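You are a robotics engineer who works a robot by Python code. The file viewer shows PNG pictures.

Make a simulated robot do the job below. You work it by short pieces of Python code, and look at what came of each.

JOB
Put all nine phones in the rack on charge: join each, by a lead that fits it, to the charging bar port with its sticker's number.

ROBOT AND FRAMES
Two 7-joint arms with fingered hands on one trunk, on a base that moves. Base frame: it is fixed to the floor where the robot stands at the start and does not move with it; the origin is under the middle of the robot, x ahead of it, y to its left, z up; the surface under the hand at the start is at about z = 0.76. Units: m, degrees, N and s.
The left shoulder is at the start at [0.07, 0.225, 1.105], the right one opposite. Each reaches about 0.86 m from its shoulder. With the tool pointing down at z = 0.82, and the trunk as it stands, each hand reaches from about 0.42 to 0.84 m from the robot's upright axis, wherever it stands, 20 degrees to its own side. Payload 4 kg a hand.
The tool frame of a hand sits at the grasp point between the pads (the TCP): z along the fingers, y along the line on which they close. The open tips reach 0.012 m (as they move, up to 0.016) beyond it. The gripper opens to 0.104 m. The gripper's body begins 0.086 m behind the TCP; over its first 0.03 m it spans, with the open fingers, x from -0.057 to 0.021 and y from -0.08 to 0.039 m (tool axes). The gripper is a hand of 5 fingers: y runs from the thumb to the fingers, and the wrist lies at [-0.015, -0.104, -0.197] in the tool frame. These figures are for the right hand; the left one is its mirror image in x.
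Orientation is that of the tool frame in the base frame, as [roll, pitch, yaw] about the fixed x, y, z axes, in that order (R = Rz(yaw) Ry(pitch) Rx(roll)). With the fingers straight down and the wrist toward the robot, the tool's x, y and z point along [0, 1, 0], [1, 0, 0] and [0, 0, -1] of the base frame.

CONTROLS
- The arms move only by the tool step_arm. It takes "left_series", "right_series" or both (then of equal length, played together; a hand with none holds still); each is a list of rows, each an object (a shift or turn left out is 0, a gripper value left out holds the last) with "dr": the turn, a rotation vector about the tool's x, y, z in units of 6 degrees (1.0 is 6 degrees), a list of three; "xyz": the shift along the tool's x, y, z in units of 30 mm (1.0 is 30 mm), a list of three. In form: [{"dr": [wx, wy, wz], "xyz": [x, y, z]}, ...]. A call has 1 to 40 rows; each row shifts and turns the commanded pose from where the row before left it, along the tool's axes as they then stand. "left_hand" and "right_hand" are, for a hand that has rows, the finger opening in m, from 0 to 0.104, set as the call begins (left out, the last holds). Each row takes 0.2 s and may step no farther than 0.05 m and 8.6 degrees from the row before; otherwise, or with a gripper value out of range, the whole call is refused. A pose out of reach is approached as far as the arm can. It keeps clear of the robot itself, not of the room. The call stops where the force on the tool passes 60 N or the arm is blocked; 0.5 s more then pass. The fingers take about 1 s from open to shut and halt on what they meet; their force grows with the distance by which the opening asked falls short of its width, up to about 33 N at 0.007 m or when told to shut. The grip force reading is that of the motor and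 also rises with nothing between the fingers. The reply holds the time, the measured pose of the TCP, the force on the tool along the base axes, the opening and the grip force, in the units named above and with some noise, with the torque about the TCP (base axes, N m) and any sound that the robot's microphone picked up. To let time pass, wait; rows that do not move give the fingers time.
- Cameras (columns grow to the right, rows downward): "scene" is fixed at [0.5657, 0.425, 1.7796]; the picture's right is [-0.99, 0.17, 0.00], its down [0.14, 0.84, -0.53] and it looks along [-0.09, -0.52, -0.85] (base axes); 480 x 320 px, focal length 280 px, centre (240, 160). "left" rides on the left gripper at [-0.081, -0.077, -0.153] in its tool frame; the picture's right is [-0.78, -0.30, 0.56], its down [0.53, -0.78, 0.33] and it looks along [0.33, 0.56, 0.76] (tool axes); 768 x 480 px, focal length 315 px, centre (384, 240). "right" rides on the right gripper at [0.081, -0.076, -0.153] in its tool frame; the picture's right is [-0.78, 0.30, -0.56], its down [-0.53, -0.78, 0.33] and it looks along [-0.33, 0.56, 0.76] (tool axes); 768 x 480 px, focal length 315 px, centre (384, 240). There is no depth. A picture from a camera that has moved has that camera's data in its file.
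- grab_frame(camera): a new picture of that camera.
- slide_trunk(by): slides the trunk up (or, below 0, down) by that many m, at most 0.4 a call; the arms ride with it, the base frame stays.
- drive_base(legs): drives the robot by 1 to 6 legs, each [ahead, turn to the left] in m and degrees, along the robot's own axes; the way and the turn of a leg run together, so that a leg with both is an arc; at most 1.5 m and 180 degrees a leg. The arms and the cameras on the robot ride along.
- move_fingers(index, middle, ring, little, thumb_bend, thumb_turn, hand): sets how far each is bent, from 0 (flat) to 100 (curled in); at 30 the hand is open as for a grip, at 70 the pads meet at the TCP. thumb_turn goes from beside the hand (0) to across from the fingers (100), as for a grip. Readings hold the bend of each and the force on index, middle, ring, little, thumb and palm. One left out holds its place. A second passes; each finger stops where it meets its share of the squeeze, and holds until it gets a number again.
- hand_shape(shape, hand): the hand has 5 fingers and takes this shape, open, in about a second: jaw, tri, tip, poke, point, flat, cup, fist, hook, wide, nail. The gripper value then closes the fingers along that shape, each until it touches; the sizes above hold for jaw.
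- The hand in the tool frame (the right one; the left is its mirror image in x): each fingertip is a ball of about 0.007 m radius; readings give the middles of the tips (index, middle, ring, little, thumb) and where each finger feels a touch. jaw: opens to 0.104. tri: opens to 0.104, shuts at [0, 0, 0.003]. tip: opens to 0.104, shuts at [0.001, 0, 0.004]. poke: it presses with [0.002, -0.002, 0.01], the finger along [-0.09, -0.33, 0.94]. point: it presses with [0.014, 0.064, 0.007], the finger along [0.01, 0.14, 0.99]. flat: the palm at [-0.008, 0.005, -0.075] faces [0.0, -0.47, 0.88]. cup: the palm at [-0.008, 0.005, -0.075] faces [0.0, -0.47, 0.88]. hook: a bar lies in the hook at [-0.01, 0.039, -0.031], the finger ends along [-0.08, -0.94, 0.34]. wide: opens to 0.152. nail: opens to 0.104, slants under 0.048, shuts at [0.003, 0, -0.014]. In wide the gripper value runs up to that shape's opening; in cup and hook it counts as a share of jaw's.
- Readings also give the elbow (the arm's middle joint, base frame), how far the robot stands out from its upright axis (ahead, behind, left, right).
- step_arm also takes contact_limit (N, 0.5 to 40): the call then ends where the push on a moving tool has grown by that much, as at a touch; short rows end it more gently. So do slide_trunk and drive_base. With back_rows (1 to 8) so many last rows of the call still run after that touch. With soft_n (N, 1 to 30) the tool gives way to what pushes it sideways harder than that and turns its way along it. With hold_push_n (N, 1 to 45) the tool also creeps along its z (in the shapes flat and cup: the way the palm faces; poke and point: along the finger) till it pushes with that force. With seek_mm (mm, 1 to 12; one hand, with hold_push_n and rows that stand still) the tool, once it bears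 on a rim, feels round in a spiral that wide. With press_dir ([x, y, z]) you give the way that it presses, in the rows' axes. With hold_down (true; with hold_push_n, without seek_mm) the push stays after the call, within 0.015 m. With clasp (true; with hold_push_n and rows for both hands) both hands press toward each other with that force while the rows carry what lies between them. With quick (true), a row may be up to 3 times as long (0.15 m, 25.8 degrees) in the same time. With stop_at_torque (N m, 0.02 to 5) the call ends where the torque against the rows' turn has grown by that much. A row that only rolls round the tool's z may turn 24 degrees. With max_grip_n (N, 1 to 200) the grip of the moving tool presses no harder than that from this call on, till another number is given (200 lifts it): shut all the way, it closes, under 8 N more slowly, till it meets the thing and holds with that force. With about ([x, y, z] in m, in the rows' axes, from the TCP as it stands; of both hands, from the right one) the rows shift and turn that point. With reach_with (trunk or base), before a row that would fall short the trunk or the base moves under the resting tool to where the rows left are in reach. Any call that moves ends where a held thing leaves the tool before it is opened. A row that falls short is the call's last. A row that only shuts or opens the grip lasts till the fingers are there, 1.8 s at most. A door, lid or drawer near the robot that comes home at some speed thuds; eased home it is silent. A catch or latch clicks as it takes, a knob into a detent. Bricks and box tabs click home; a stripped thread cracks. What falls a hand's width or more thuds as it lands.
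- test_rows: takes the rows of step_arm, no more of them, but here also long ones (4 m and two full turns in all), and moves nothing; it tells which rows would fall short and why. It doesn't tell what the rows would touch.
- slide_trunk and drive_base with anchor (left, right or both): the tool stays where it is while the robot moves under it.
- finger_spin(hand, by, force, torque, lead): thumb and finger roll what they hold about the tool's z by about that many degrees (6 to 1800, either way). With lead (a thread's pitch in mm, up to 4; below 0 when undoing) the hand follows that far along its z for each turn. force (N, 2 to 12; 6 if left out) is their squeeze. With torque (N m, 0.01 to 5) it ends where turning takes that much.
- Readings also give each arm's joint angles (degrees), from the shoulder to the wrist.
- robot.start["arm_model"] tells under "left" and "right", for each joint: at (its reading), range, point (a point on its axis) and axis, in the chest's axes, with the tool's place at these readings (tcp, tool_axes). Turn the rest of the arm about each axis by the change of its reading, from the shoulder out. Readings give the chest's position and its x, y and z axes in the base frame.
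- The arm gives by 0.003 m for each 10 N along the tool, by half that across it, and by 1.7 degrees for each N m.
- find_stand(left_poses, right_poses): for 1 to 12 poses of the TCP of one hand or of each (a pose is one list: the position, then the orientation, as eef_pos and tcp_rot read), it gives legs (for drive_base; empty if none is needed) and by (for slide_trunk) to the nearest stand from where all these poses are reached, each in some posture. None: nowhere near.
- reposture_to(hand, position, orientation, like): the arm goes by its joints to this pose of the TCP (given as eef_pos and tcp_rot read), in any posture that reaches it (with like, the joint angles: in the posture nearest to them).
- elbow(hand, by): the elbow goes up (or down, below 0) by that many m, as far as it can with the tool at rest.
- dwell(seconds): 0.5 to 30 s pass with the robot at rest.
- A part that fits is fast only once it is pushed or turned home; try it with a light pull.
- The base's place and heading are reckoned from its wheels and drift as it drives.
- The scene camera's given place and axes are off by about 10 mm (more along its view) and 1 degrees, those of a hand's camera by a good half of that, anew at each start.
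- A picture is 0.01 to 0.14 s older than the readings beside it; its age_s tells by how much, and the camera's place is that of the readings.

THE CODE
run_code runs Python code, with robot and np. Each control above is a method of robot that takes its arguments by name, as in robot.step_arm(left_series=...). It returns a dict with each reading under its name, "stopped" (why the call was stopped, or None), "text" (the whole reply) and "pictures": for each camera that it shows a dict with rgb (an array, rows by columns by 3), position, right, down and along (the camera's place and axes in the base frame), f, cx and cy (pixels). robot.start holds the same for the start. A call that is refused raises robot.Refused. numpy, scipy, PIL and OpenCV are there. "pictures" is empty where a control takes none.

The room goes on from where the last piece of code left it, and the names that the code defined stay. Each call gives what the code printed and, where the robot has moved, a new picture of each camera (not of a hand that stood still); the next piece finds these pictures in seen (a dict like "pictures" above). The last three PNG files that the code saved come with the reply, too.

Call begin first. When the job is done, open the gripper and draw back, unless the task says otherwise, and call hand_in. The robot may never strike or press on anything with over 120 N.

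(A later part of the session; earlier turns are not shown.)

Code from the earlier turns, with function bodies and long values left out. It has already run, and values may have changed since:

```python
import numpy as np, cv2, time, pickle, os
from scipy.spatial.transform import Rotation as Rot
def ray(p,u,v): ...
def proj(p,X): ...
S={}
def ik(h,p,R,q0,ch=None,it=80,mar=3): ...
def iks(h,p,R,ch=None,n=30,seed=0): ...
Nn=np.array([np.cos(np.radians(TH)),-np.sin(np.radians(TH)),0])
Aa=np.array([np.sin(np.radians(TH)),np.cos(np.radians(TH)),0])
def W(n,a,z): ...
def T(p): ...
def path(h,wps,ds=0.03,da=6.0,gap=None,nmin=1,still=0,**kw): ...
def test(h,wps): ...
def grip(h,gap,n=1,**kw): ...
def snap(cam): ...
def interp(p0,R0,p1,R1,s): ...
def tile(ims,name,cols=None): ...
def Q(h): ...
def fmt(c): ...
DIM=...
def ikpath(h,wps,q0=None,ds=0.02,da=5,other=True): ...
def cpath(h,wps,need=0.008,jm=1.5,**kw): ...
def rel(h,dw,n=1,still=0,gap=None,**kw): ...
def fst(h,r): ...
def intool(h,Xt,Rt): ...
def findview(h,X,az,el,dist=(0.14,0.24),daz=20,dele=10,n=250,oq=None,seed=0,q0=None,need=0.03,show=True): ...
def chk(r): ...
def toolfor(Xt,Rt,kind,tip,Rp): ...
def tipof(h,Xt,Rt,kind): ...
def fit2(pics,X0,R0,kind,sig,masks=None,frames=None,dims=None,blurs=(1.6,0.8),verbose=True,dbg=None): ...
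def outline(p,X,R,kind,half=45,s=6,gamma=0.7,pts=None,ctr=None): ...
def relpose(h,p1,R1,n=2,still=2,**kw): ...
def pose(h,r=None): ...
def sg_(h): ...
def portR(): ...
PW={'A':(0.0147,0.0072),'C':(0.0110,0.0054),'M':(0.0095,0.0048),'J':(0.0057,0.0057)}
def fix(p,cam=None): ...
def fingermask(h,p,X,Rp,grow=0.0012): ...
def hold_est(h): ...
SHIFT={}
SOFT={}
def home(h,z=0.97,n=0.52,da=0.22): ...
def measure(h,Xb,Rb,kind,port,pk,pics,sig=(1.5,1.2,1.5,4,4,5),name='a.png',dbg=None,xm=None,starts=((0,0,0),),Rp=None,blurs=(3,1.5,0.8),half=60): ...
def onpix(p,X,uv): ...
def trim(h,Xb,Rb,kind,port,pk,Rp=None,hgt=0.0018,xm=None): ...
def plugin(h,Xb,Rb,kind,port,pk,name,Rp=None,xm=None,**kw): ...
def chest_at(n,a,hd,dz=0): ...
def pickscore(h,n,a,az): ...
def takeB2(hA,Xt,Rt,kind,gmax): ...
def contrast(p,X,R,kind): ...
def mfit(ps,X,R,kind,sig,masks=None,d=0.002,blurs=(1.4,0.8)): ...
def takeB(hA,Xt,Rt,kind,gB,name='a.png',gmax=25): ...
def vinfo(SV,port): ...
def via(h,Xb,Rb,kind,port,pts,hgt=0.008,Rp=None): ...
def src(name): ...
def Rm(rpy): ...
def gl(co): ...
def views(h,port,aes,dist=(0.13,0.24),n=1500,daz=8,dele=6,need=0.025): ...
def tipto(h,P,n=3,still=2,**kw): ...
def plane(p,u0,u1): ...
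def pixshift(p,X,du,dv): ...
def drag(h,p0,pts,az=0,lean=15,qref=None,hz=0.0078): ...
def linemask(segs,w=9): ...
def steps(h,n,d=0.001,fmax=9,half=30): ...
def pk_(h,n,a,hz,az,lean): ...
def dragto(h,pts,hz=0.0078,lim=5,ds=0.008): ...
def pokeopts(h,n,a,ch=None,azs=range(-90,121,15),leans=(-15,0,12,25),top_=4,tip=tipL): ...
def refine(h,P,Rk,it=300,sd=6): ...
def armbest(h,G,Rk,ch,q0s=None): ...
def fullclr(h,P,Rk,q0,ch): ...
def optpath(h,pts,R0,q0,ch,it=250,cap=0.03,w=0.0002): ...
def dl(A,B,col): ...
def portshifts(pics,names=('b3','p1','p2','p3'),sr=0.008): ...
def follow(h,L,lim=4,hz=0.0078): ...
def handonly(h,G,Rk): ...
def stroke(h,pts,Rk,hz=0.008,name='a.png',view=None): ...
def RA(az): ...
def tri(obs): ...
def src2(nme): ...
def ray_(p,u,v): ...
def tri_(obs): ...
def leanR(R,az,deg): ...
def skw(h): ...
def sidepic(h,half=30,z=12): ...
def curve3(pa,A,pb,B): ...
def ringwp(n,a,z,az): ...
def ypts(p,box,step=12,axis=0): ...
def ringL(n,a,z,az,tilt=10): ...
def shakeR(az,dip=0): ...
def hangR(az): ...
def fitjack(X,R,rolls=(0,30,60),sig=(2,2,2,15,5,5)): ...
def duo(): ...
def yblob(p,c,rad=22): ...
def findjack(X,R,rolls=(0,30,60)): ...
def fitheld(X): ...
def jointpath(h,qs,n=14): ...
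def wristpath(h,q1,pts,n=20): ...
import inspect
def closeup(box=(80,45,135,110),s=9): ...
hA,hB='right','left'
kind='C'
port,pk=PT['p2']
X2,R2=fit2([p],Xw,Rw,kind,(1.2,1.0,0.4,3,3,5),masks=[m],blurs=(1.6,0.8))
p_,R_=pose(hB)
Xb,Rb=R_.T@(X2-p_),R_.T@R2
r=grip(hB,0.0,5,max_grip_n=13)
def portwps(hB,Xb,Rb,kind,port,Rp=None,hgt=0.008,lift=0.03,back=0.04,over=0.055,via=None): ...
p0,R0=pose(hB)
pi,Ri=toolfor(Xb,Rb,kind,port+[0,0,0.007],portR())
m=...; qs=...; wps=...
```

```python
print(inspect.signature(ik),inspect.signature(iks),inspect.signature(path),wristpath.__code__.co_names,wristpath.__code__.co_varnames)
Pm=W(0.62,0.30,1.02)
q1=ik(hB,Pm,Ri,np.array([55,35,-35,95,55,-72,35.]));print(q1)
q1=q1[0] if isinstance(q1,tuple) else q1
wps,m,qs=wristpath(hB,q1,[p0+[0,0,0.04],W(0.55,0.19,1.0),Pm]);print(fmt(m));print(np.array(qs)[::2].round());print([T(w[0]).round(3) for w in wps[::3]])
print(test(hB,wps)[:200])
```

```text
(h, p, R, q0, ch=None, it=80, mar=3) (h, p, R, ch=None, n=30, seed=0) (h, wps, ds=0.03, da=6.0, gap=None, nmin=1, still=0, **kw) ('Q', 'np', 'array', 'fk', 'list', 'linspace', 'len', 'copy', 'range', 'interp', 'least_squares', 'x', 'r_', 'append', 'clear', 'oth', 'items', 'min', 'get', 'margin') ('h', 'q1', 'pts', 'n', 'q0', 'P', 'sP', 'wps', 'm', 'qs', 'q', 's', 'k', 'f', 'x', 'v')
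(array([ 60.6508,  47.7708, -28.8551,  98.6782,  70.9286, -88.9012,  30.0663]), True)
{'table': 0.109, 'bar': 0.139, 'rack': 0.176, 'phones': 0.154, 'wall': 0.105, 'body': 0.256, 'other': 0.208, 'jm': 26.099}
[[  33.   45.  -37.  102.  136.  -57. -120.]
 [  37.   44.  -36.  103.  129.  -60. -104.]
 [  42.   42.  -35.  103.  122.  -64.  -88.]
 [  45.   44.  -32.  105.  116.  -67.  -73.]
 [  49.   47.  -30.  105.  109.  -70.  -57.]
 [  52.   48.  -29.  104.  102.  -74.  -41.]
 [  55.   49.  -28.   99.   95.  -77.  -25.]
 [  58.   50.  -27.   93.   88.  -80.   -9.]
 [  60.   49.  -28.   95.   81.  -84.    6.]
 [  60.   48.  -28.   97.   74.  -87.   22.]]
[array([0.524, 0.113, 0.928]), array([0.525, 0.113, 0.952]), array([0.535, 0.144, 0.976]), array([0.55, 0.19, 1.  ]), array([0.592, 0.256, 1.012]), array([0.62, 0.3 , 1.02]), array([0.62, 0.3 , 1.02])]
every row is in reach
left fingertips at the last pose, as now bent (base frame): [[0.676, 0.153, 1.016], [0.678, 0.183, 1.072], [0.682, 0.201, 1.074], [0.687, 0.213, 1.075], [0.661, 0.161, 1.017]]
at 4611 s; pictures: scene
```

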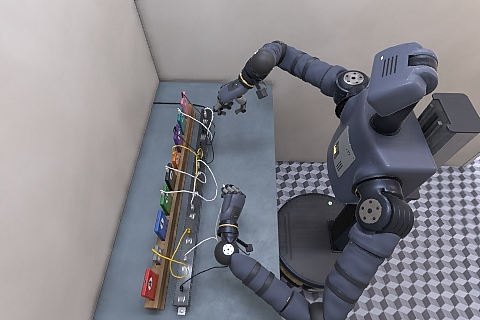

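```python
r=chk(path(hB,wps,ds=0.012,da=5,still=2));fst(hB,r);print(Q(hB).round(),skw(hB))
wps=[(W(0.68,0.40,1.01),Ri),(pi+[0,0,0.025],Ri),(pi,Ri)]
qs,m=ikpath(hB,wps);print(fmt(m));print(np.array(qs).round())
```

```text
tips [[-0.0013, 0.0078, 0.0035], [-0.0008, -0.0082, 0.0038]] touch [[-0.0005, 0.0029, 0.0046], [-0.001, -0.0032, 0.0043]] ff [6.0, 0.1, 0.0, 0.1, 6.1, 0.0] grip 5.9 gap 0.0002 h [256.8 256.5] F [-0.4 -0.6 -0.3] 
[ 88.  62. -71.  99.  88. -67.  34.] 1.789910608246069
{'table': 0.212, 'bar': 0.175, 'rack': 0.142, 'phones': 0.056, 'wall': 0.07, 'body': 0.306, 'other': 0.312, 'jm': 47.118}
[[ 87.  59. -70.  74.  95. -68.  10.]
 [ 85.  48. -70.  52.  97. -66.  -3.]
 [ 83.  48. -70.  53.  97. -64.  -3.]]
at 4620 s; pictures: scene, left
```

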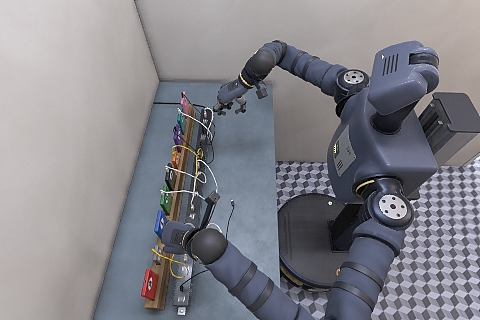

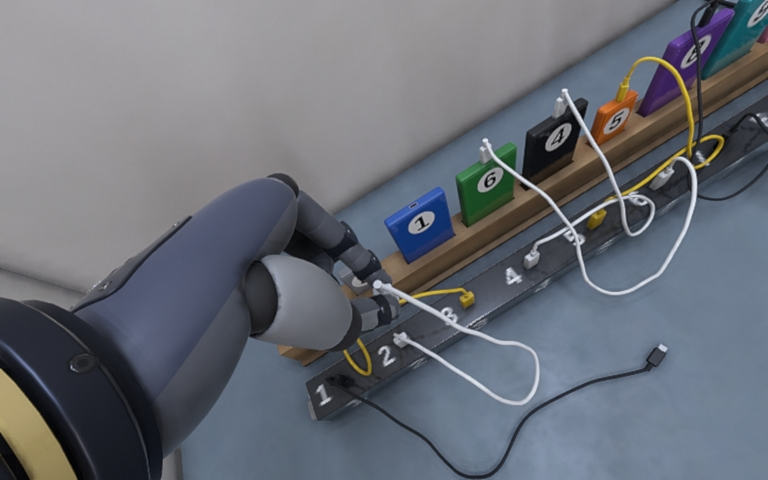

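```python
r=chk(cpath(hB,wps,ds=0.012,da=5,still=2));fst(hB,r);print(Q(hB).round(),skw(hB))
SOFT['w2']=((0.52,0.22,0.76),(0.74,0.42,0.96))
SV=views(hB,port,[(160,26),(115,26)],daz=10,dist=(0.13,0.28))
Xw,Rw=intool(hB,Xb,Rb)
tile([outline(fix(q),Xw,Rw,kind,45,8,pts=[port],ctr=proj(fix(q),port+[0,0,0.012])) for q in SV],'a.png')
```

```text
tips [[-0.0008, 0.0085, 0.0055], [-0.0008, -0.0082, 0.0038]] touch [[-0.0005, 0.0036, 0.0037], [-0.0001, -0.0032, 0.0044]] ff [6.3, 0.1, 0.0, 0.0, 6.2, 0.0] grip 5.9 gap 0.0002 h [184.7 186.5] F [ 0.5 -0.1 -0.1] 
[ 82.  48. -68.  54.  96. -64.  -3.] -0.0
  view -151 0.253 24.0 [ 76. -11. -83.  62. -33. -40.  84.]
  view -107 0.28 27.0 [ 111.  -10. -126.   62. -135.  -31.  115.]
at 4646 s; pictures: scene, right, left, a.png
```

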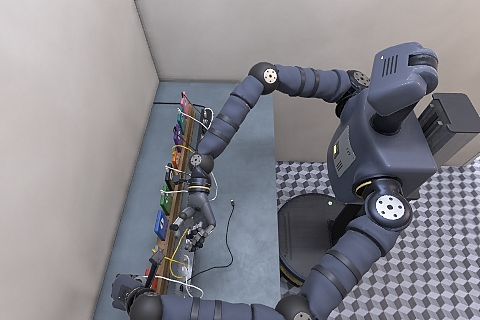

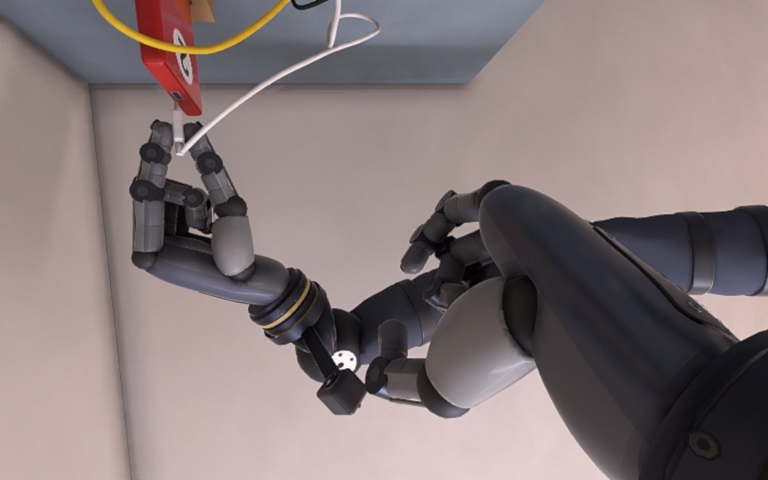

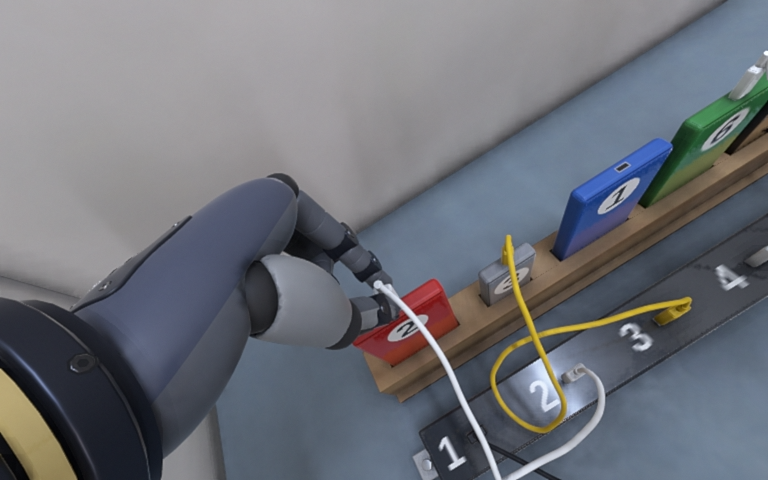

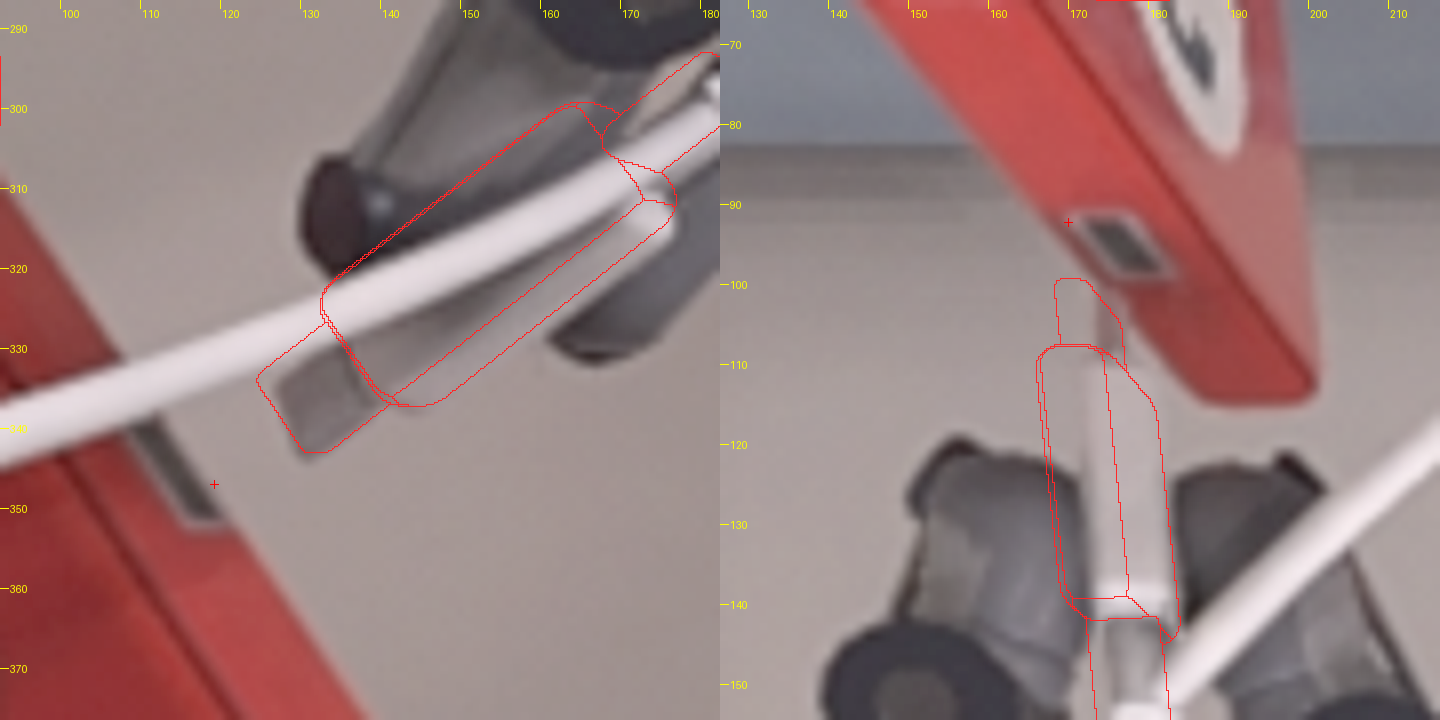

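```python
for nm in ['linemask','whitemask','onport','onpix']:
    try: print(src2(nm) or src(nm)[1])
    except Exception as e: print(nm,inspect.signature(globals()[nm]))
Xb0,Rb0=Xb.copy(),Rb.copy()
Xb,Rb=measure(hB,Xb0,Rb0,kind,port,pk,SV,sig=(1.2,1.2,1.2,8,4,5),blurs=(2.2,1.4,0.8),half=45,xr=[(113.7,344.7),(177.0,95.3)],starts=((0,0,0),(0,1,0),(0,-1,0)))
```

```text
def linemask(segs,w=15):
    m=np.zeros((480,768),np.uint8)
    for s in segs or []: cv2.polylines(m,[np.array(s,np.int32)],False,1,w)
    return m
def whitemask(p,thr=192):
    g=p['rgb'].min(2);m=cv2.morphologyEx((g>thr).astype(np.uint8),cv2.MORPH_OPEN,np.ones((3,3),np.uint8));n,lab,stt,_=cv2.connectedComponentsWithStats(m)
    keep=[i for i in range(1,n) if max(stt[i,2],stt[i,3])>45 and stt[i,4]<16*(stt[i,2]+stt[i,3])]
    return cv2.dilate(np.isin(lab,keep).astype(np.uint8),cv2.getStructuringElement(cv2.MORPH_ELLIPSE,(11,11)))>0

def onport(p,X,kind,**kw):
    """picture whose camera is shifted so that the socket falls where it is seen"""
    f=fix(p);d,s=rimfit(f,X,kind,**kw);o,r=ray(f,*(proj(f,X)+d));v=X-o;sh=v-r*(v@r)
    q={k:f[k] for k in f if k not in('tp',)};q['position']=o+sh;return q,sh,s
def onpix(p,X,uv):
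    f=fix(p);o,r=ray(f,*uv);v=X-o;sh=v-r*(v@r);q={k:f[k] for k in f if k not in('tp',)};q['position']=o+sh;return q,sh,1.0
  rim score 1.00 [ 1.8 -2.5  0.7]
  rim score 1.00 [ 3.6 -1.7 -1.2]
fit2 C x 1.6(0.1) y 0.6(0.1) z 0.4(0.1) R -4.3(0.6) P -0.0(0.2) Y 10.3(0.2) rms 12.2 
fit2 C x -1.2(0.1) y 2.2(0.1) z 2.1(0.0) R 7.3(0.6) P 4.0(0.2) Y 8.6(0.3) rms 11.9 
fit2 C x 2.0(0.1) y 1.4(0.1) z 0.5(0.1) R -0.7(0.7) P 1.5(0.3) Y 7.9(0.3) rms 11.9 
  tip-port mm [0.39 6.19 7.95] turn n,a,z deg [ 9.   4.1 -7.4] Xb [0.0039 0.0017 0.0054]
at 4646 s; pictures: a.png
```

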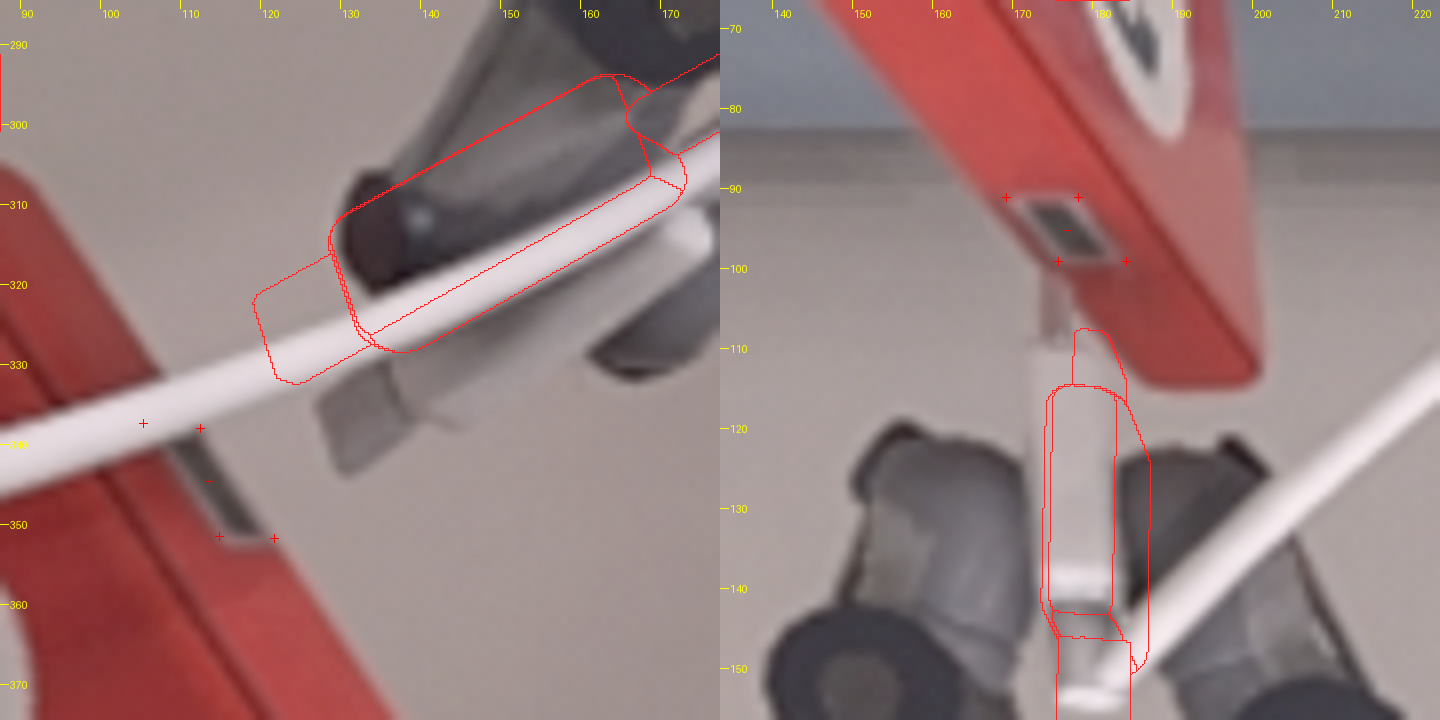

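```python
qs_=[onpix(SV[0],port,(113.7,344.7))[0],onpix(SV[1],port,(177.0,95.3))[0]]
def tri2(qs,uvs):
    A=np.zeros((3,3));b=np.zeros(3)
    for q,uv in zip(qs,uvs):
        o,r=ray(q,*uv);M=np.eye(3)-np.outer(r,r);A+=M;b+=M@o
    X=np.linalg.solve(A,b);return X,[(proj(q,X)-uv).round(1) for q,uv in zip(qs,uvs)]
tipX,res=tri2(qs_,[(129.0,339.5),(175.3,102.5)]);print((T(tipX-port)*1e3).round(1),res)
Xw,Rw=intool(hB,Xb0,Rb0);L=DIM[kind][0]/2+DIM[kind][3]
Xs=tipX-Rw[:,0]*L
xm=[[[(85,343),(130,327),(160,313),(185,299)]],[[(183,151),(230,108)]]]
ms=[(fingermask(hB,q,Xs,Rw)>0)|(linemask(xm[i],11)>0) for i,q in enumerate(qs_)]
X,R=fit2(qs_,Xs,Rw,kind,(0.6,0.6,0.6,6,3,4),masks=ms,blurs=(1.0,0.7))
tp,tR=pose(hB);X1,R1=tR.T@(X-tp),tR.T@R
print('tip-port',(T(tipof(hB,X1,R1,kind)-port)*1e3).round(2),'turn',np.degrees(T(Rot.from_matrix(R@portR().T).as_rotvec())).round(1),X1)
tile([outline(q,X,R,kind,45,8,pts=[port],ctr=proj(q,port+[0,0,0.012])) for q in qs_],'a.png')
```

```text
[ 0.6 -3.3  7.1] [array([-0.5,  0.6]), array([0. , 0.6])]
fit2 C x 0.3(0.1) y -0.7(0.1) z 0.1(0.1) R 17.4(0.9) P 0.4(0.2) Y 4.5(0.4) rms 7.4 
tip-port [ 0.83 -2.63  6.87] turn [  4.9   0.6 -17.6] [-0.003   0.0022  0.0085]
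at 4646 s; pictures: a.png
```

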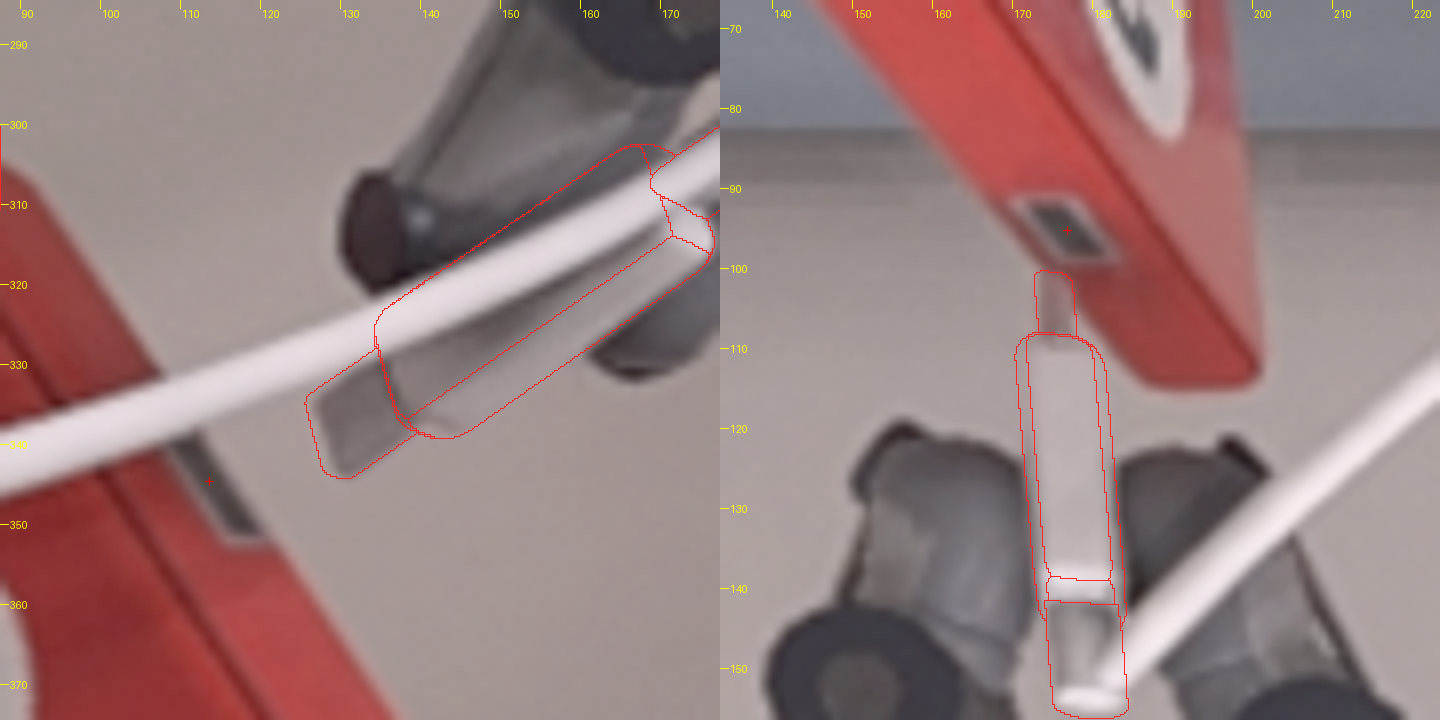

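```python
Xb,Rb=X1,R1;SHIFT[hB]=onpix(SV[1],port,(177.0,95.3))[1]
hold_est(hB);wps=[toolfor(Xb,Rb,kind,port+[0,0,0.005],portR())];qs,m=ikpath(hB,wps);print(fmt(m),qs[-1].round())
r=chk(relpose(hB,*wps[0],n=6,still=3));fst(hB,r);print(skw(hB))
SV2=[snap('right')]+views(hB,port,[(152,26)],daz=10,dist=(0.13,0.28))
Xw,Rw=intool(hB,Xb,Rb)
tile([outline(fix(q),Xw,Rw,kind,45,8,pts=[port],ctr=proj(fix(q),port+[0,0,0.012])) for q in SV2],'a.png')
```

```text
{'table': 0.205, 'bar': 0.169, 'rack': 0.136, 'phones': 0.05, 'wall': 0.094, 'body': 0.309, 'other': 0.05, 'jm': 52.308} [ 80.  54. -69.  66.  86. -57.  24.]
  tips [[-0.0008, 0.0085, 0.0055], [-0.0002, -0.0094, 0.004]] touch [[-0.0008, 0.0029, 0.0044], [0.0007, -0.0029, 0.0043]] ff [7.1, 0.0, 0.1, 0.0, 7.2, 0.0] grip 6.5 gap 0.0002 h [182.9 184. ] F [-0.5 -0.1 -0. ] 
1.9198101299555026
  view -150 0.28 22.0 [ 67.  -8. -73.  73. -34. -40.  68.]
at 4664 s; pictures: scene, right, left, a.png
```

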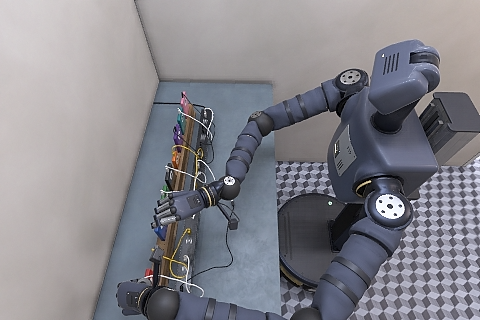

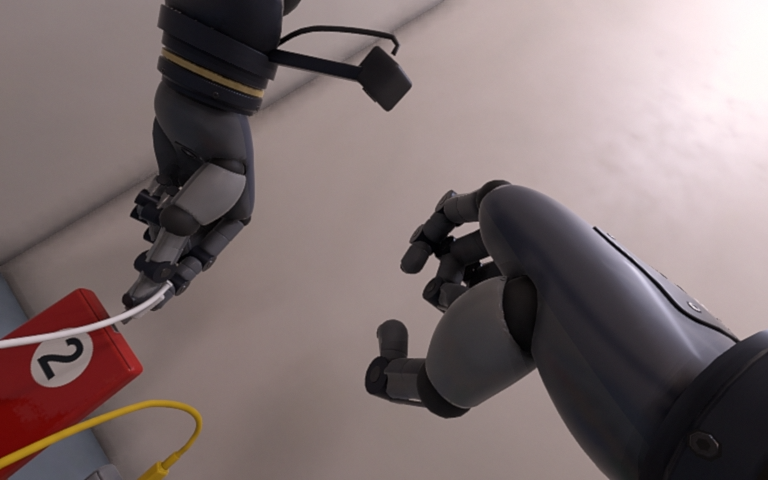

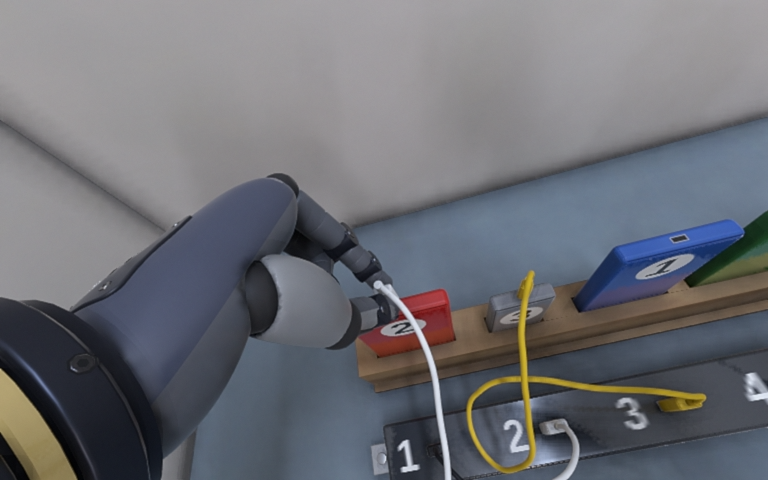

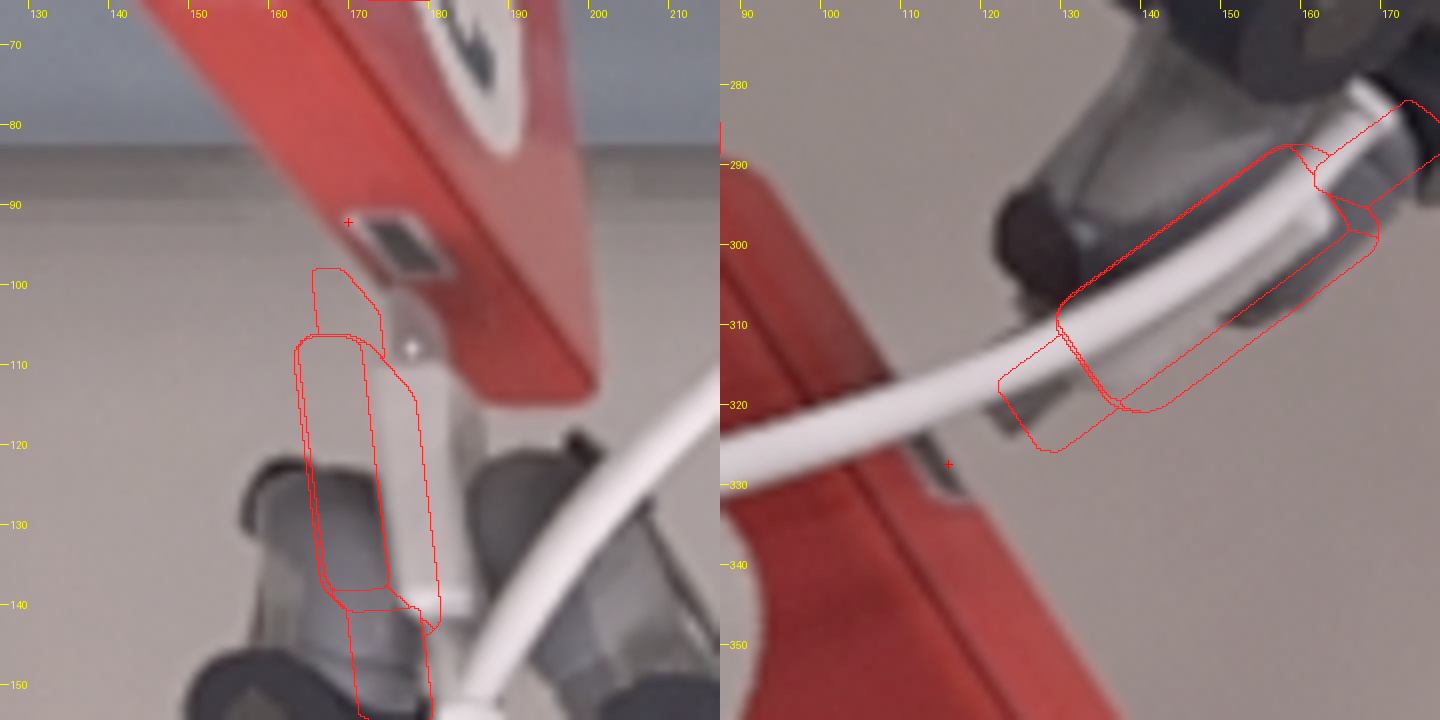

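```python
for az in (175,168,135):
    v=findview('right',port+[0,0,0.006],-az,24,(0.13,0.32),6,8,1500,need=0.025,show=False,seed=1);print(az,len(v),[q.round() for q in v[:2]])
```

```text
175 0 []
168 0 []
135 3 [array([ 82., -10., -83.,  52.,  -2., -24.,  51.]), array([ 78., -11., -75.,  51., -11., -19.,  69.])]
at 4664 s; pictures: none, as the robot has not moved
```

```python
SV3=views(hB,port,[(136,26)],daz=4,dist=(0.13,0.30))
tile([outline(fix(q),Xw,Rw,kind,45,8,pts=[port],ctr=proj(fix(q),port+[0,0,0.012])) for q in SV3],'a.png')
```

```text
view -138 0.263 32.0 [ 77.  -9. -73.  55. -14. -22.  71.]
at 4666 s; pictures: scene, right, a.png
```

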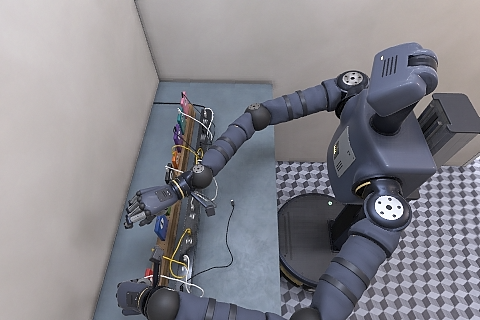

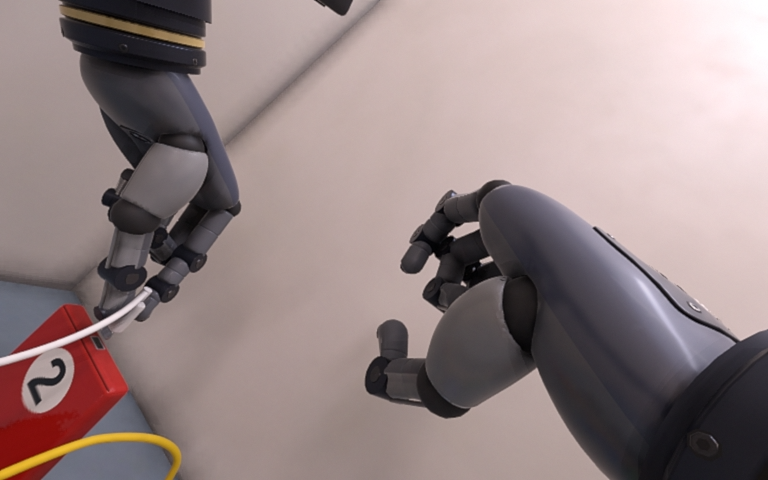

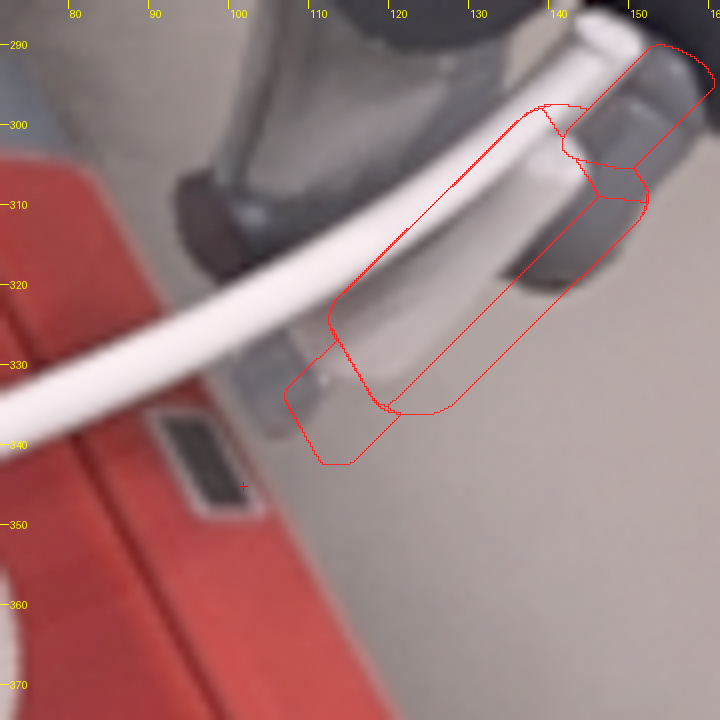

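```python
q0_,sh0,s0=onpix(SV2[0],port,(176.8,95.3));q1_,sh1,_=onpix(SV2[1],port,(112.8,325.4));q2_,sh2,_=onpix(SV3[0],port,(97.1,342.4))
qs_=[q0_,q1_,q2_]
tipX,res=tri2([q0_,q2_],[(177.8,103.3),(103.2,335.0)]);print((T(tipX-port)*1e3).round(1),res)
Xw,Rw=intool(hB,Xb,Rb);Xs=tipX-Rw[:,0]*L
xm=[[[(184,152),(190,138),(200,126),(220,109)]],[[(85,327),(112,319),(135,309),(152,299),(168,284)]],[[(70,339),(95,327),(120,312),(146,290)]]]
ms=[(fingermask(hB,q,Xs,Rw)>0)|(linemask(xm[i],11)>0) for i,q in enumerate(qs_)]
X,R=fit2(qs_,Xs,Rw,kind,(0.6,0.6,0.6,6,3,4),masks=ms,blurs=(1.0,0.7))
tp,tR=pose(hB);X1,R1=tR.T@(X-tp),tR.T@R
print('tip-port',(T(tipof(hB,X1,R1,kind)-port)*1e3).round(2),'turn',np.degrees(T(Rot.from_matrix(R@portR().T).as_rotvec())).round(1),X1)
w,hh=PW[pk];cs=[port+i*w/2*Aa+j*hh/2*Nn for i in(-1,1) for j in(-1,1)]+[port]
tile([outline(q,X,R,kind,40,8,pts=cs,ctr=proj(q,port+[0,0,0.012])) for q in qs_],'a.png',3)
```

```text
[0.2 1.  5.1] [array([ 0. , -0.2]), array([ 0.2, -0.2])]
fit2 C x 0.1(0.1) y -0.9(0.1) z -0.5(0.1) R 9.7(0.8) P 1.4(0.3) Y -1.6(0.3) rms 7.1 
tip-port [-0.76 -0.32  5.01] turn [-1.7  1.2 -9.7] [-0.0021  0.0012  0.0091]
at 4666 s; pictures: a.png
```

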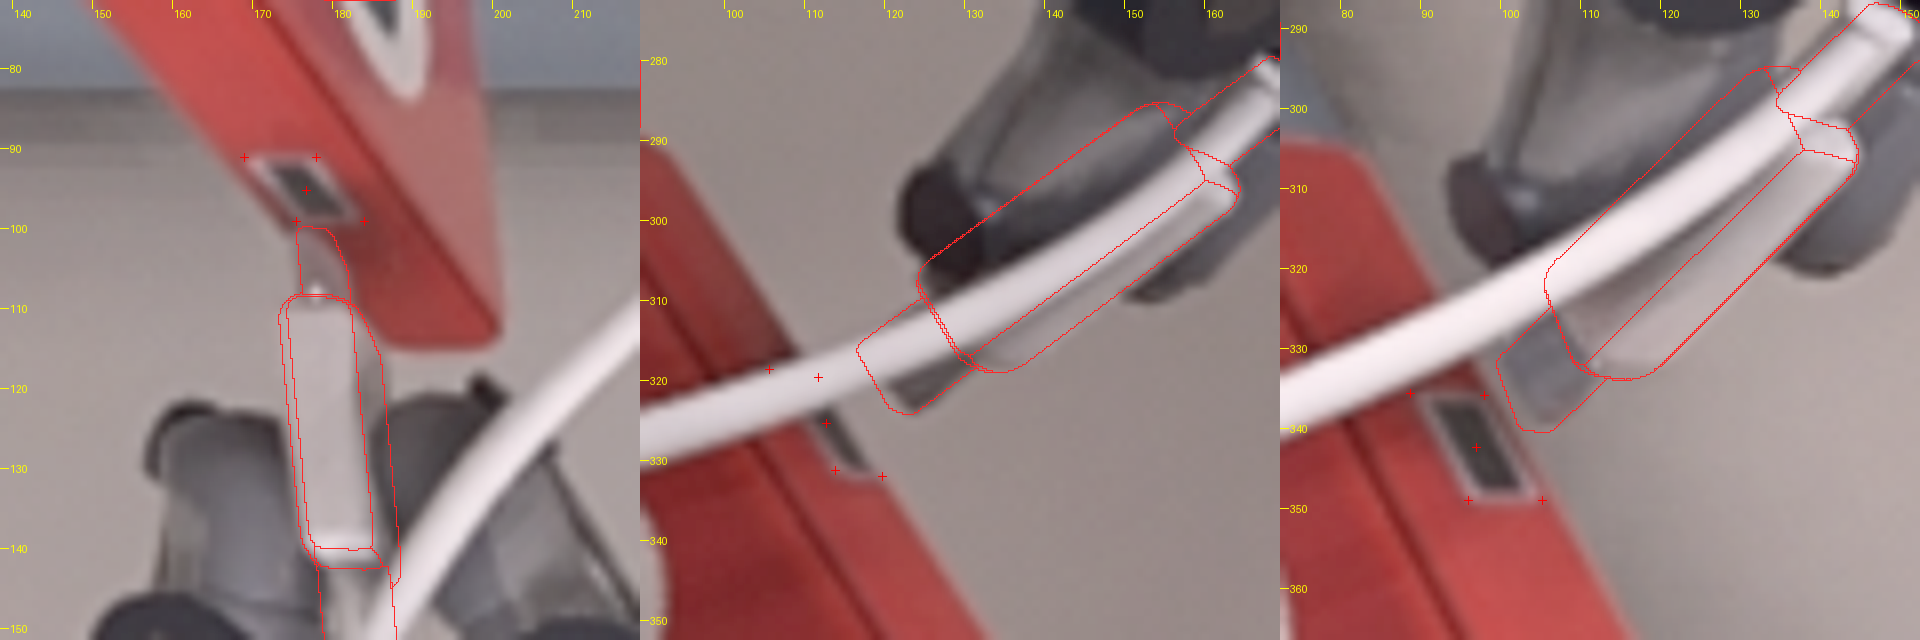

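```python
Xb,Rb=X1,R1
hold_est(hB);r=chk(relpose(hB,*toolfor(Xb,Rb,kind,port+[0,0,0.003],portR()),n=5,still=3));fst(hB,r);print(skw(hB))
SV4=[snap('right')]+views(hB,port,[(108,27)],daz=5,dist=(0.13,0.29))
Xw,Rw=intool(hB,Xb,Rb)
tile([outline(fix(q),Xw+[0,0,0.1],Rw,kind,36,10,pts=[port],ctr=proj(fix(q),port+[0,0,0.010])) for q in SV4],'a.png')
```

```text
tips [[-0.0008, 0.0085, 0.0055], [0.0012, -0.0089, 0.0041]] touch [[-0.0002, 0.0026, 0.0034], [-0.0002, -0.0034, 0.0047]] ff [7.0, 0.0, 0.0, 0.0, 6.9, 0.1] grip 5.5 gap 0.0002 h [181.6 181.6] F [0.  0.1 0.4] 
6.55694649816339
  view -103 0.311 25.0 [ 108.   -2. -124.   73. -135.  -29.   76.]
at 4681 s; pictures: scene, right, left, a.png
```

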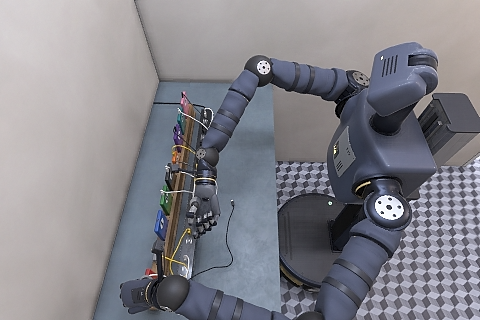

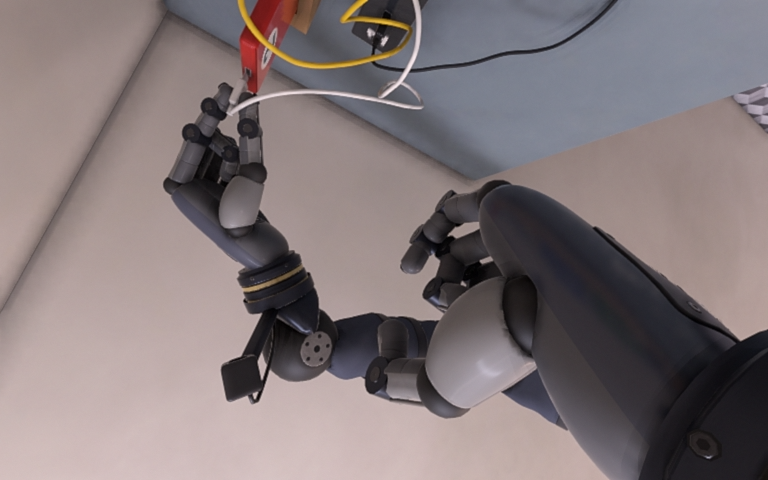

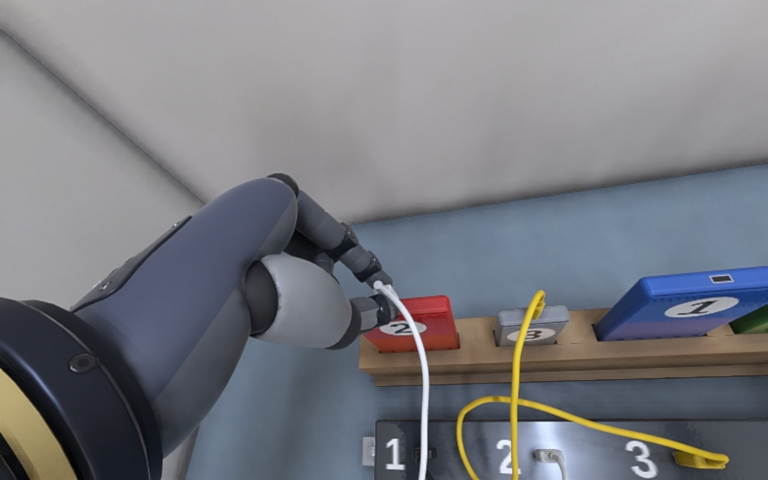

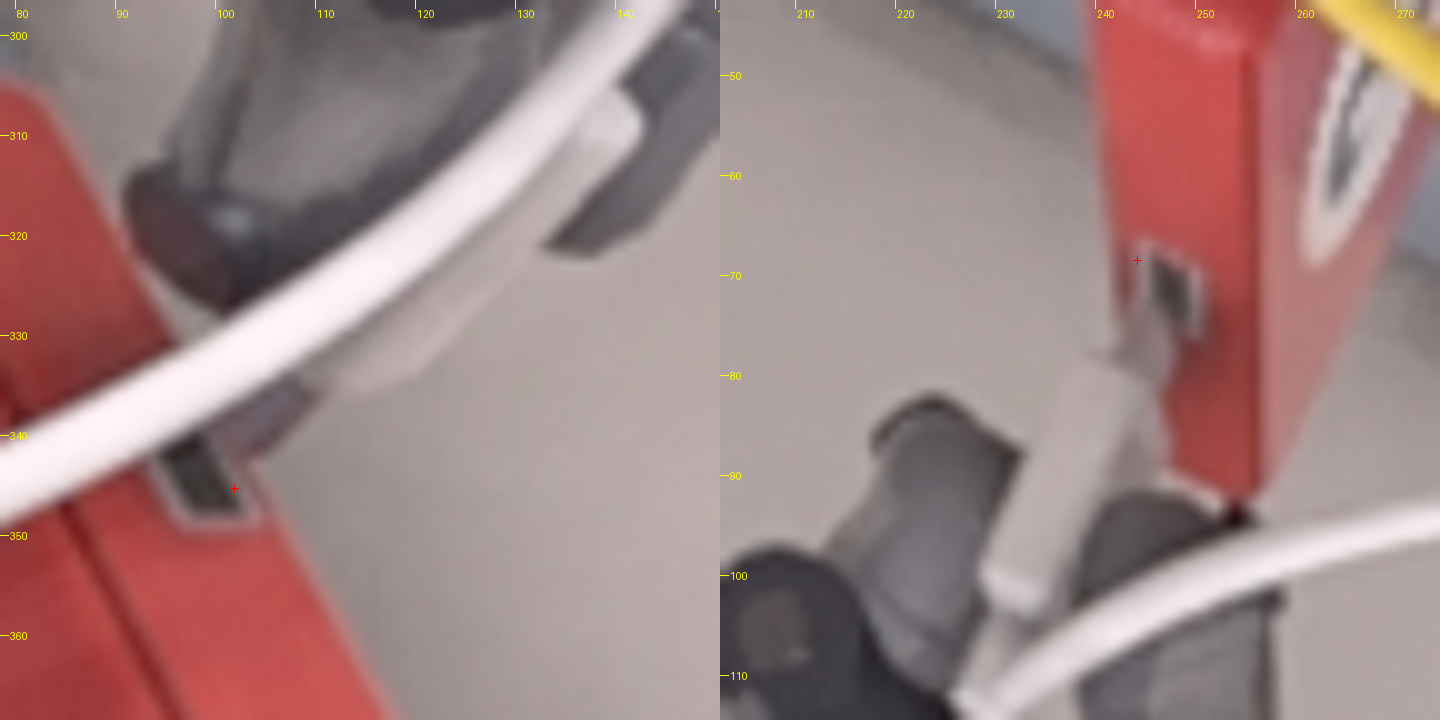

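```python
q0_,sh0,s0=onpix(SV4[0],port,(97.2,342.7));q1_,sh1,_=onpix(SV4[1],port,(247.6,71.4))
qs_=[q0_,q1_]
Xw,Rw=intool(hB,Xb,Rb)
xm=[[[(70,349),(95,337),(112,326),(128,313),(145,296)]],[[(228,114),(238,106),(250,100),(275,94)]]]
ms=[(fingermask(hB,q,Xw,Rw)>0)|(linemask(xm[i],10)>0) for i,q in enumerate(qs_)]
X,R=fit2(qs_,Xw,Rw,kind,(0.8,0.8,0.8,6,3,3),masks=ms,blurs=(1.2,0.7))
tp,tR=pose(hB);X1,R1=tR.T@(X-tp),tR.T@R
print('tip-port',(T(tipof(hB,X1,R1,kind)-port)*1e3).round(2),'turn',np.degrees(T(Rot.from_matrix(R@portR().T).as_rotvec())).round(1),X1)
tile([outline(q,X,R,kind,36,10,pts=cs,ctr=proj(q,port+[0,0,0.010])) for q in qs_],'a.png',3)
```

```text
fit2 C x -0.2(0.1) y 0.5(0.1) z 0.7(0.1) R 2.7(0.9) P 1.0(0.4) Y -2.4(0.5) rms 7.6 
tip-port [-0.4  -0.    2.54] turn [-2.3  1.2 -2.6] [-0.0019  0.002   0.0088]
at 4681 s; pictures: none, as the robot has not moved
```

```python
Xb,Rb=X1,R1;SHIFT[hB]=sh1
hold_est(hB);r=chk(relpose(hB,*toolfor(Xb,Rb,kind,port+[0,0,0.0012],portR()),n=3,still=3));print(skw(hB))
BX=(222,55,268,110)
ims=[closeup(BX,12)]
r_=steps(hB,4,0.001,2.5)
ims.append(closeup(BX,12));tile(ims,'a.png')
```

```text
6.55694649816339
[ 0.2 -0.2  1.6] [-0.4  0.2  0.3] ff [7.2 7.1] skew 7
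[-1.1  0.7 -0.6] [-0.2  0.2  0.9] ff [7.6 7.1] skew 7
[-1.2  0.9 -1.1] [ 0.  -0.2  1.5] ff [7.6 7.1] skew 7
[ 0.1 -0.2 -1.5] [0. 0. 2.] ff [14.2 13.7] skew 7
at 4686 s; pictures: scene, left, a.png
```

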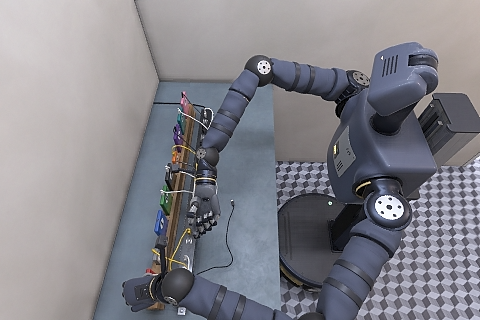

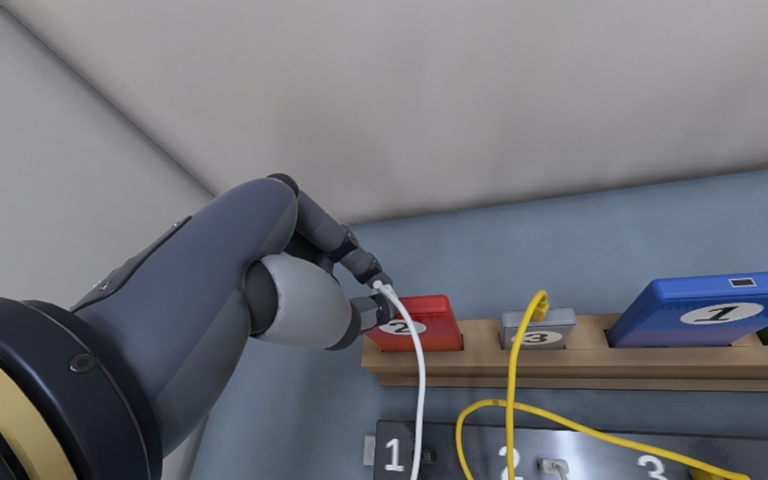

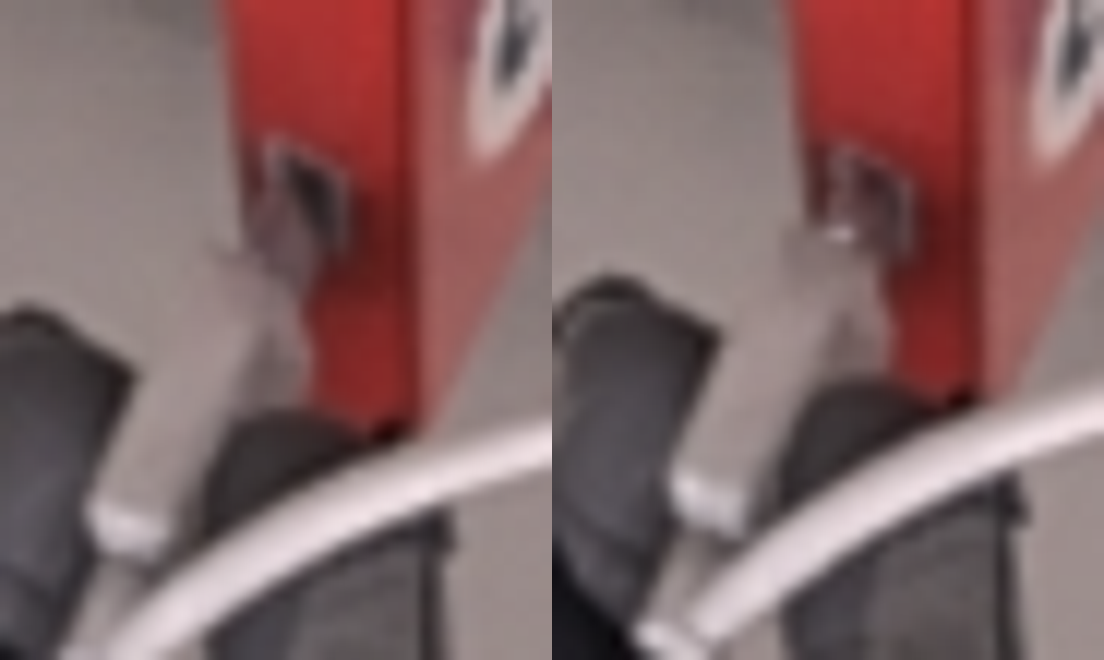

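```python
r_=steps(hB,4,0.001,6.0)
ims.append(closeup(BX,12));tile(ims,'a.png',3)
```

```text
[ 0.1 -0.2 -1.9] [0.2 0.1 3.4] ff [14.6 14. ] skew 7
[ 0.  -0.1 -1.9] [0.2 0.3 3.4] ff [14.7 14. ] skew 7
[-1.1  0.7 -2.1] [0.1 0.1 4.6] ff [14.8 14.1] skew 7
[ 1.   0.7 -3.1] [0.4 0.1 6.1] ff [15.1 14.5] skew 7
at 4690 s; pictures: scene, a.png
```

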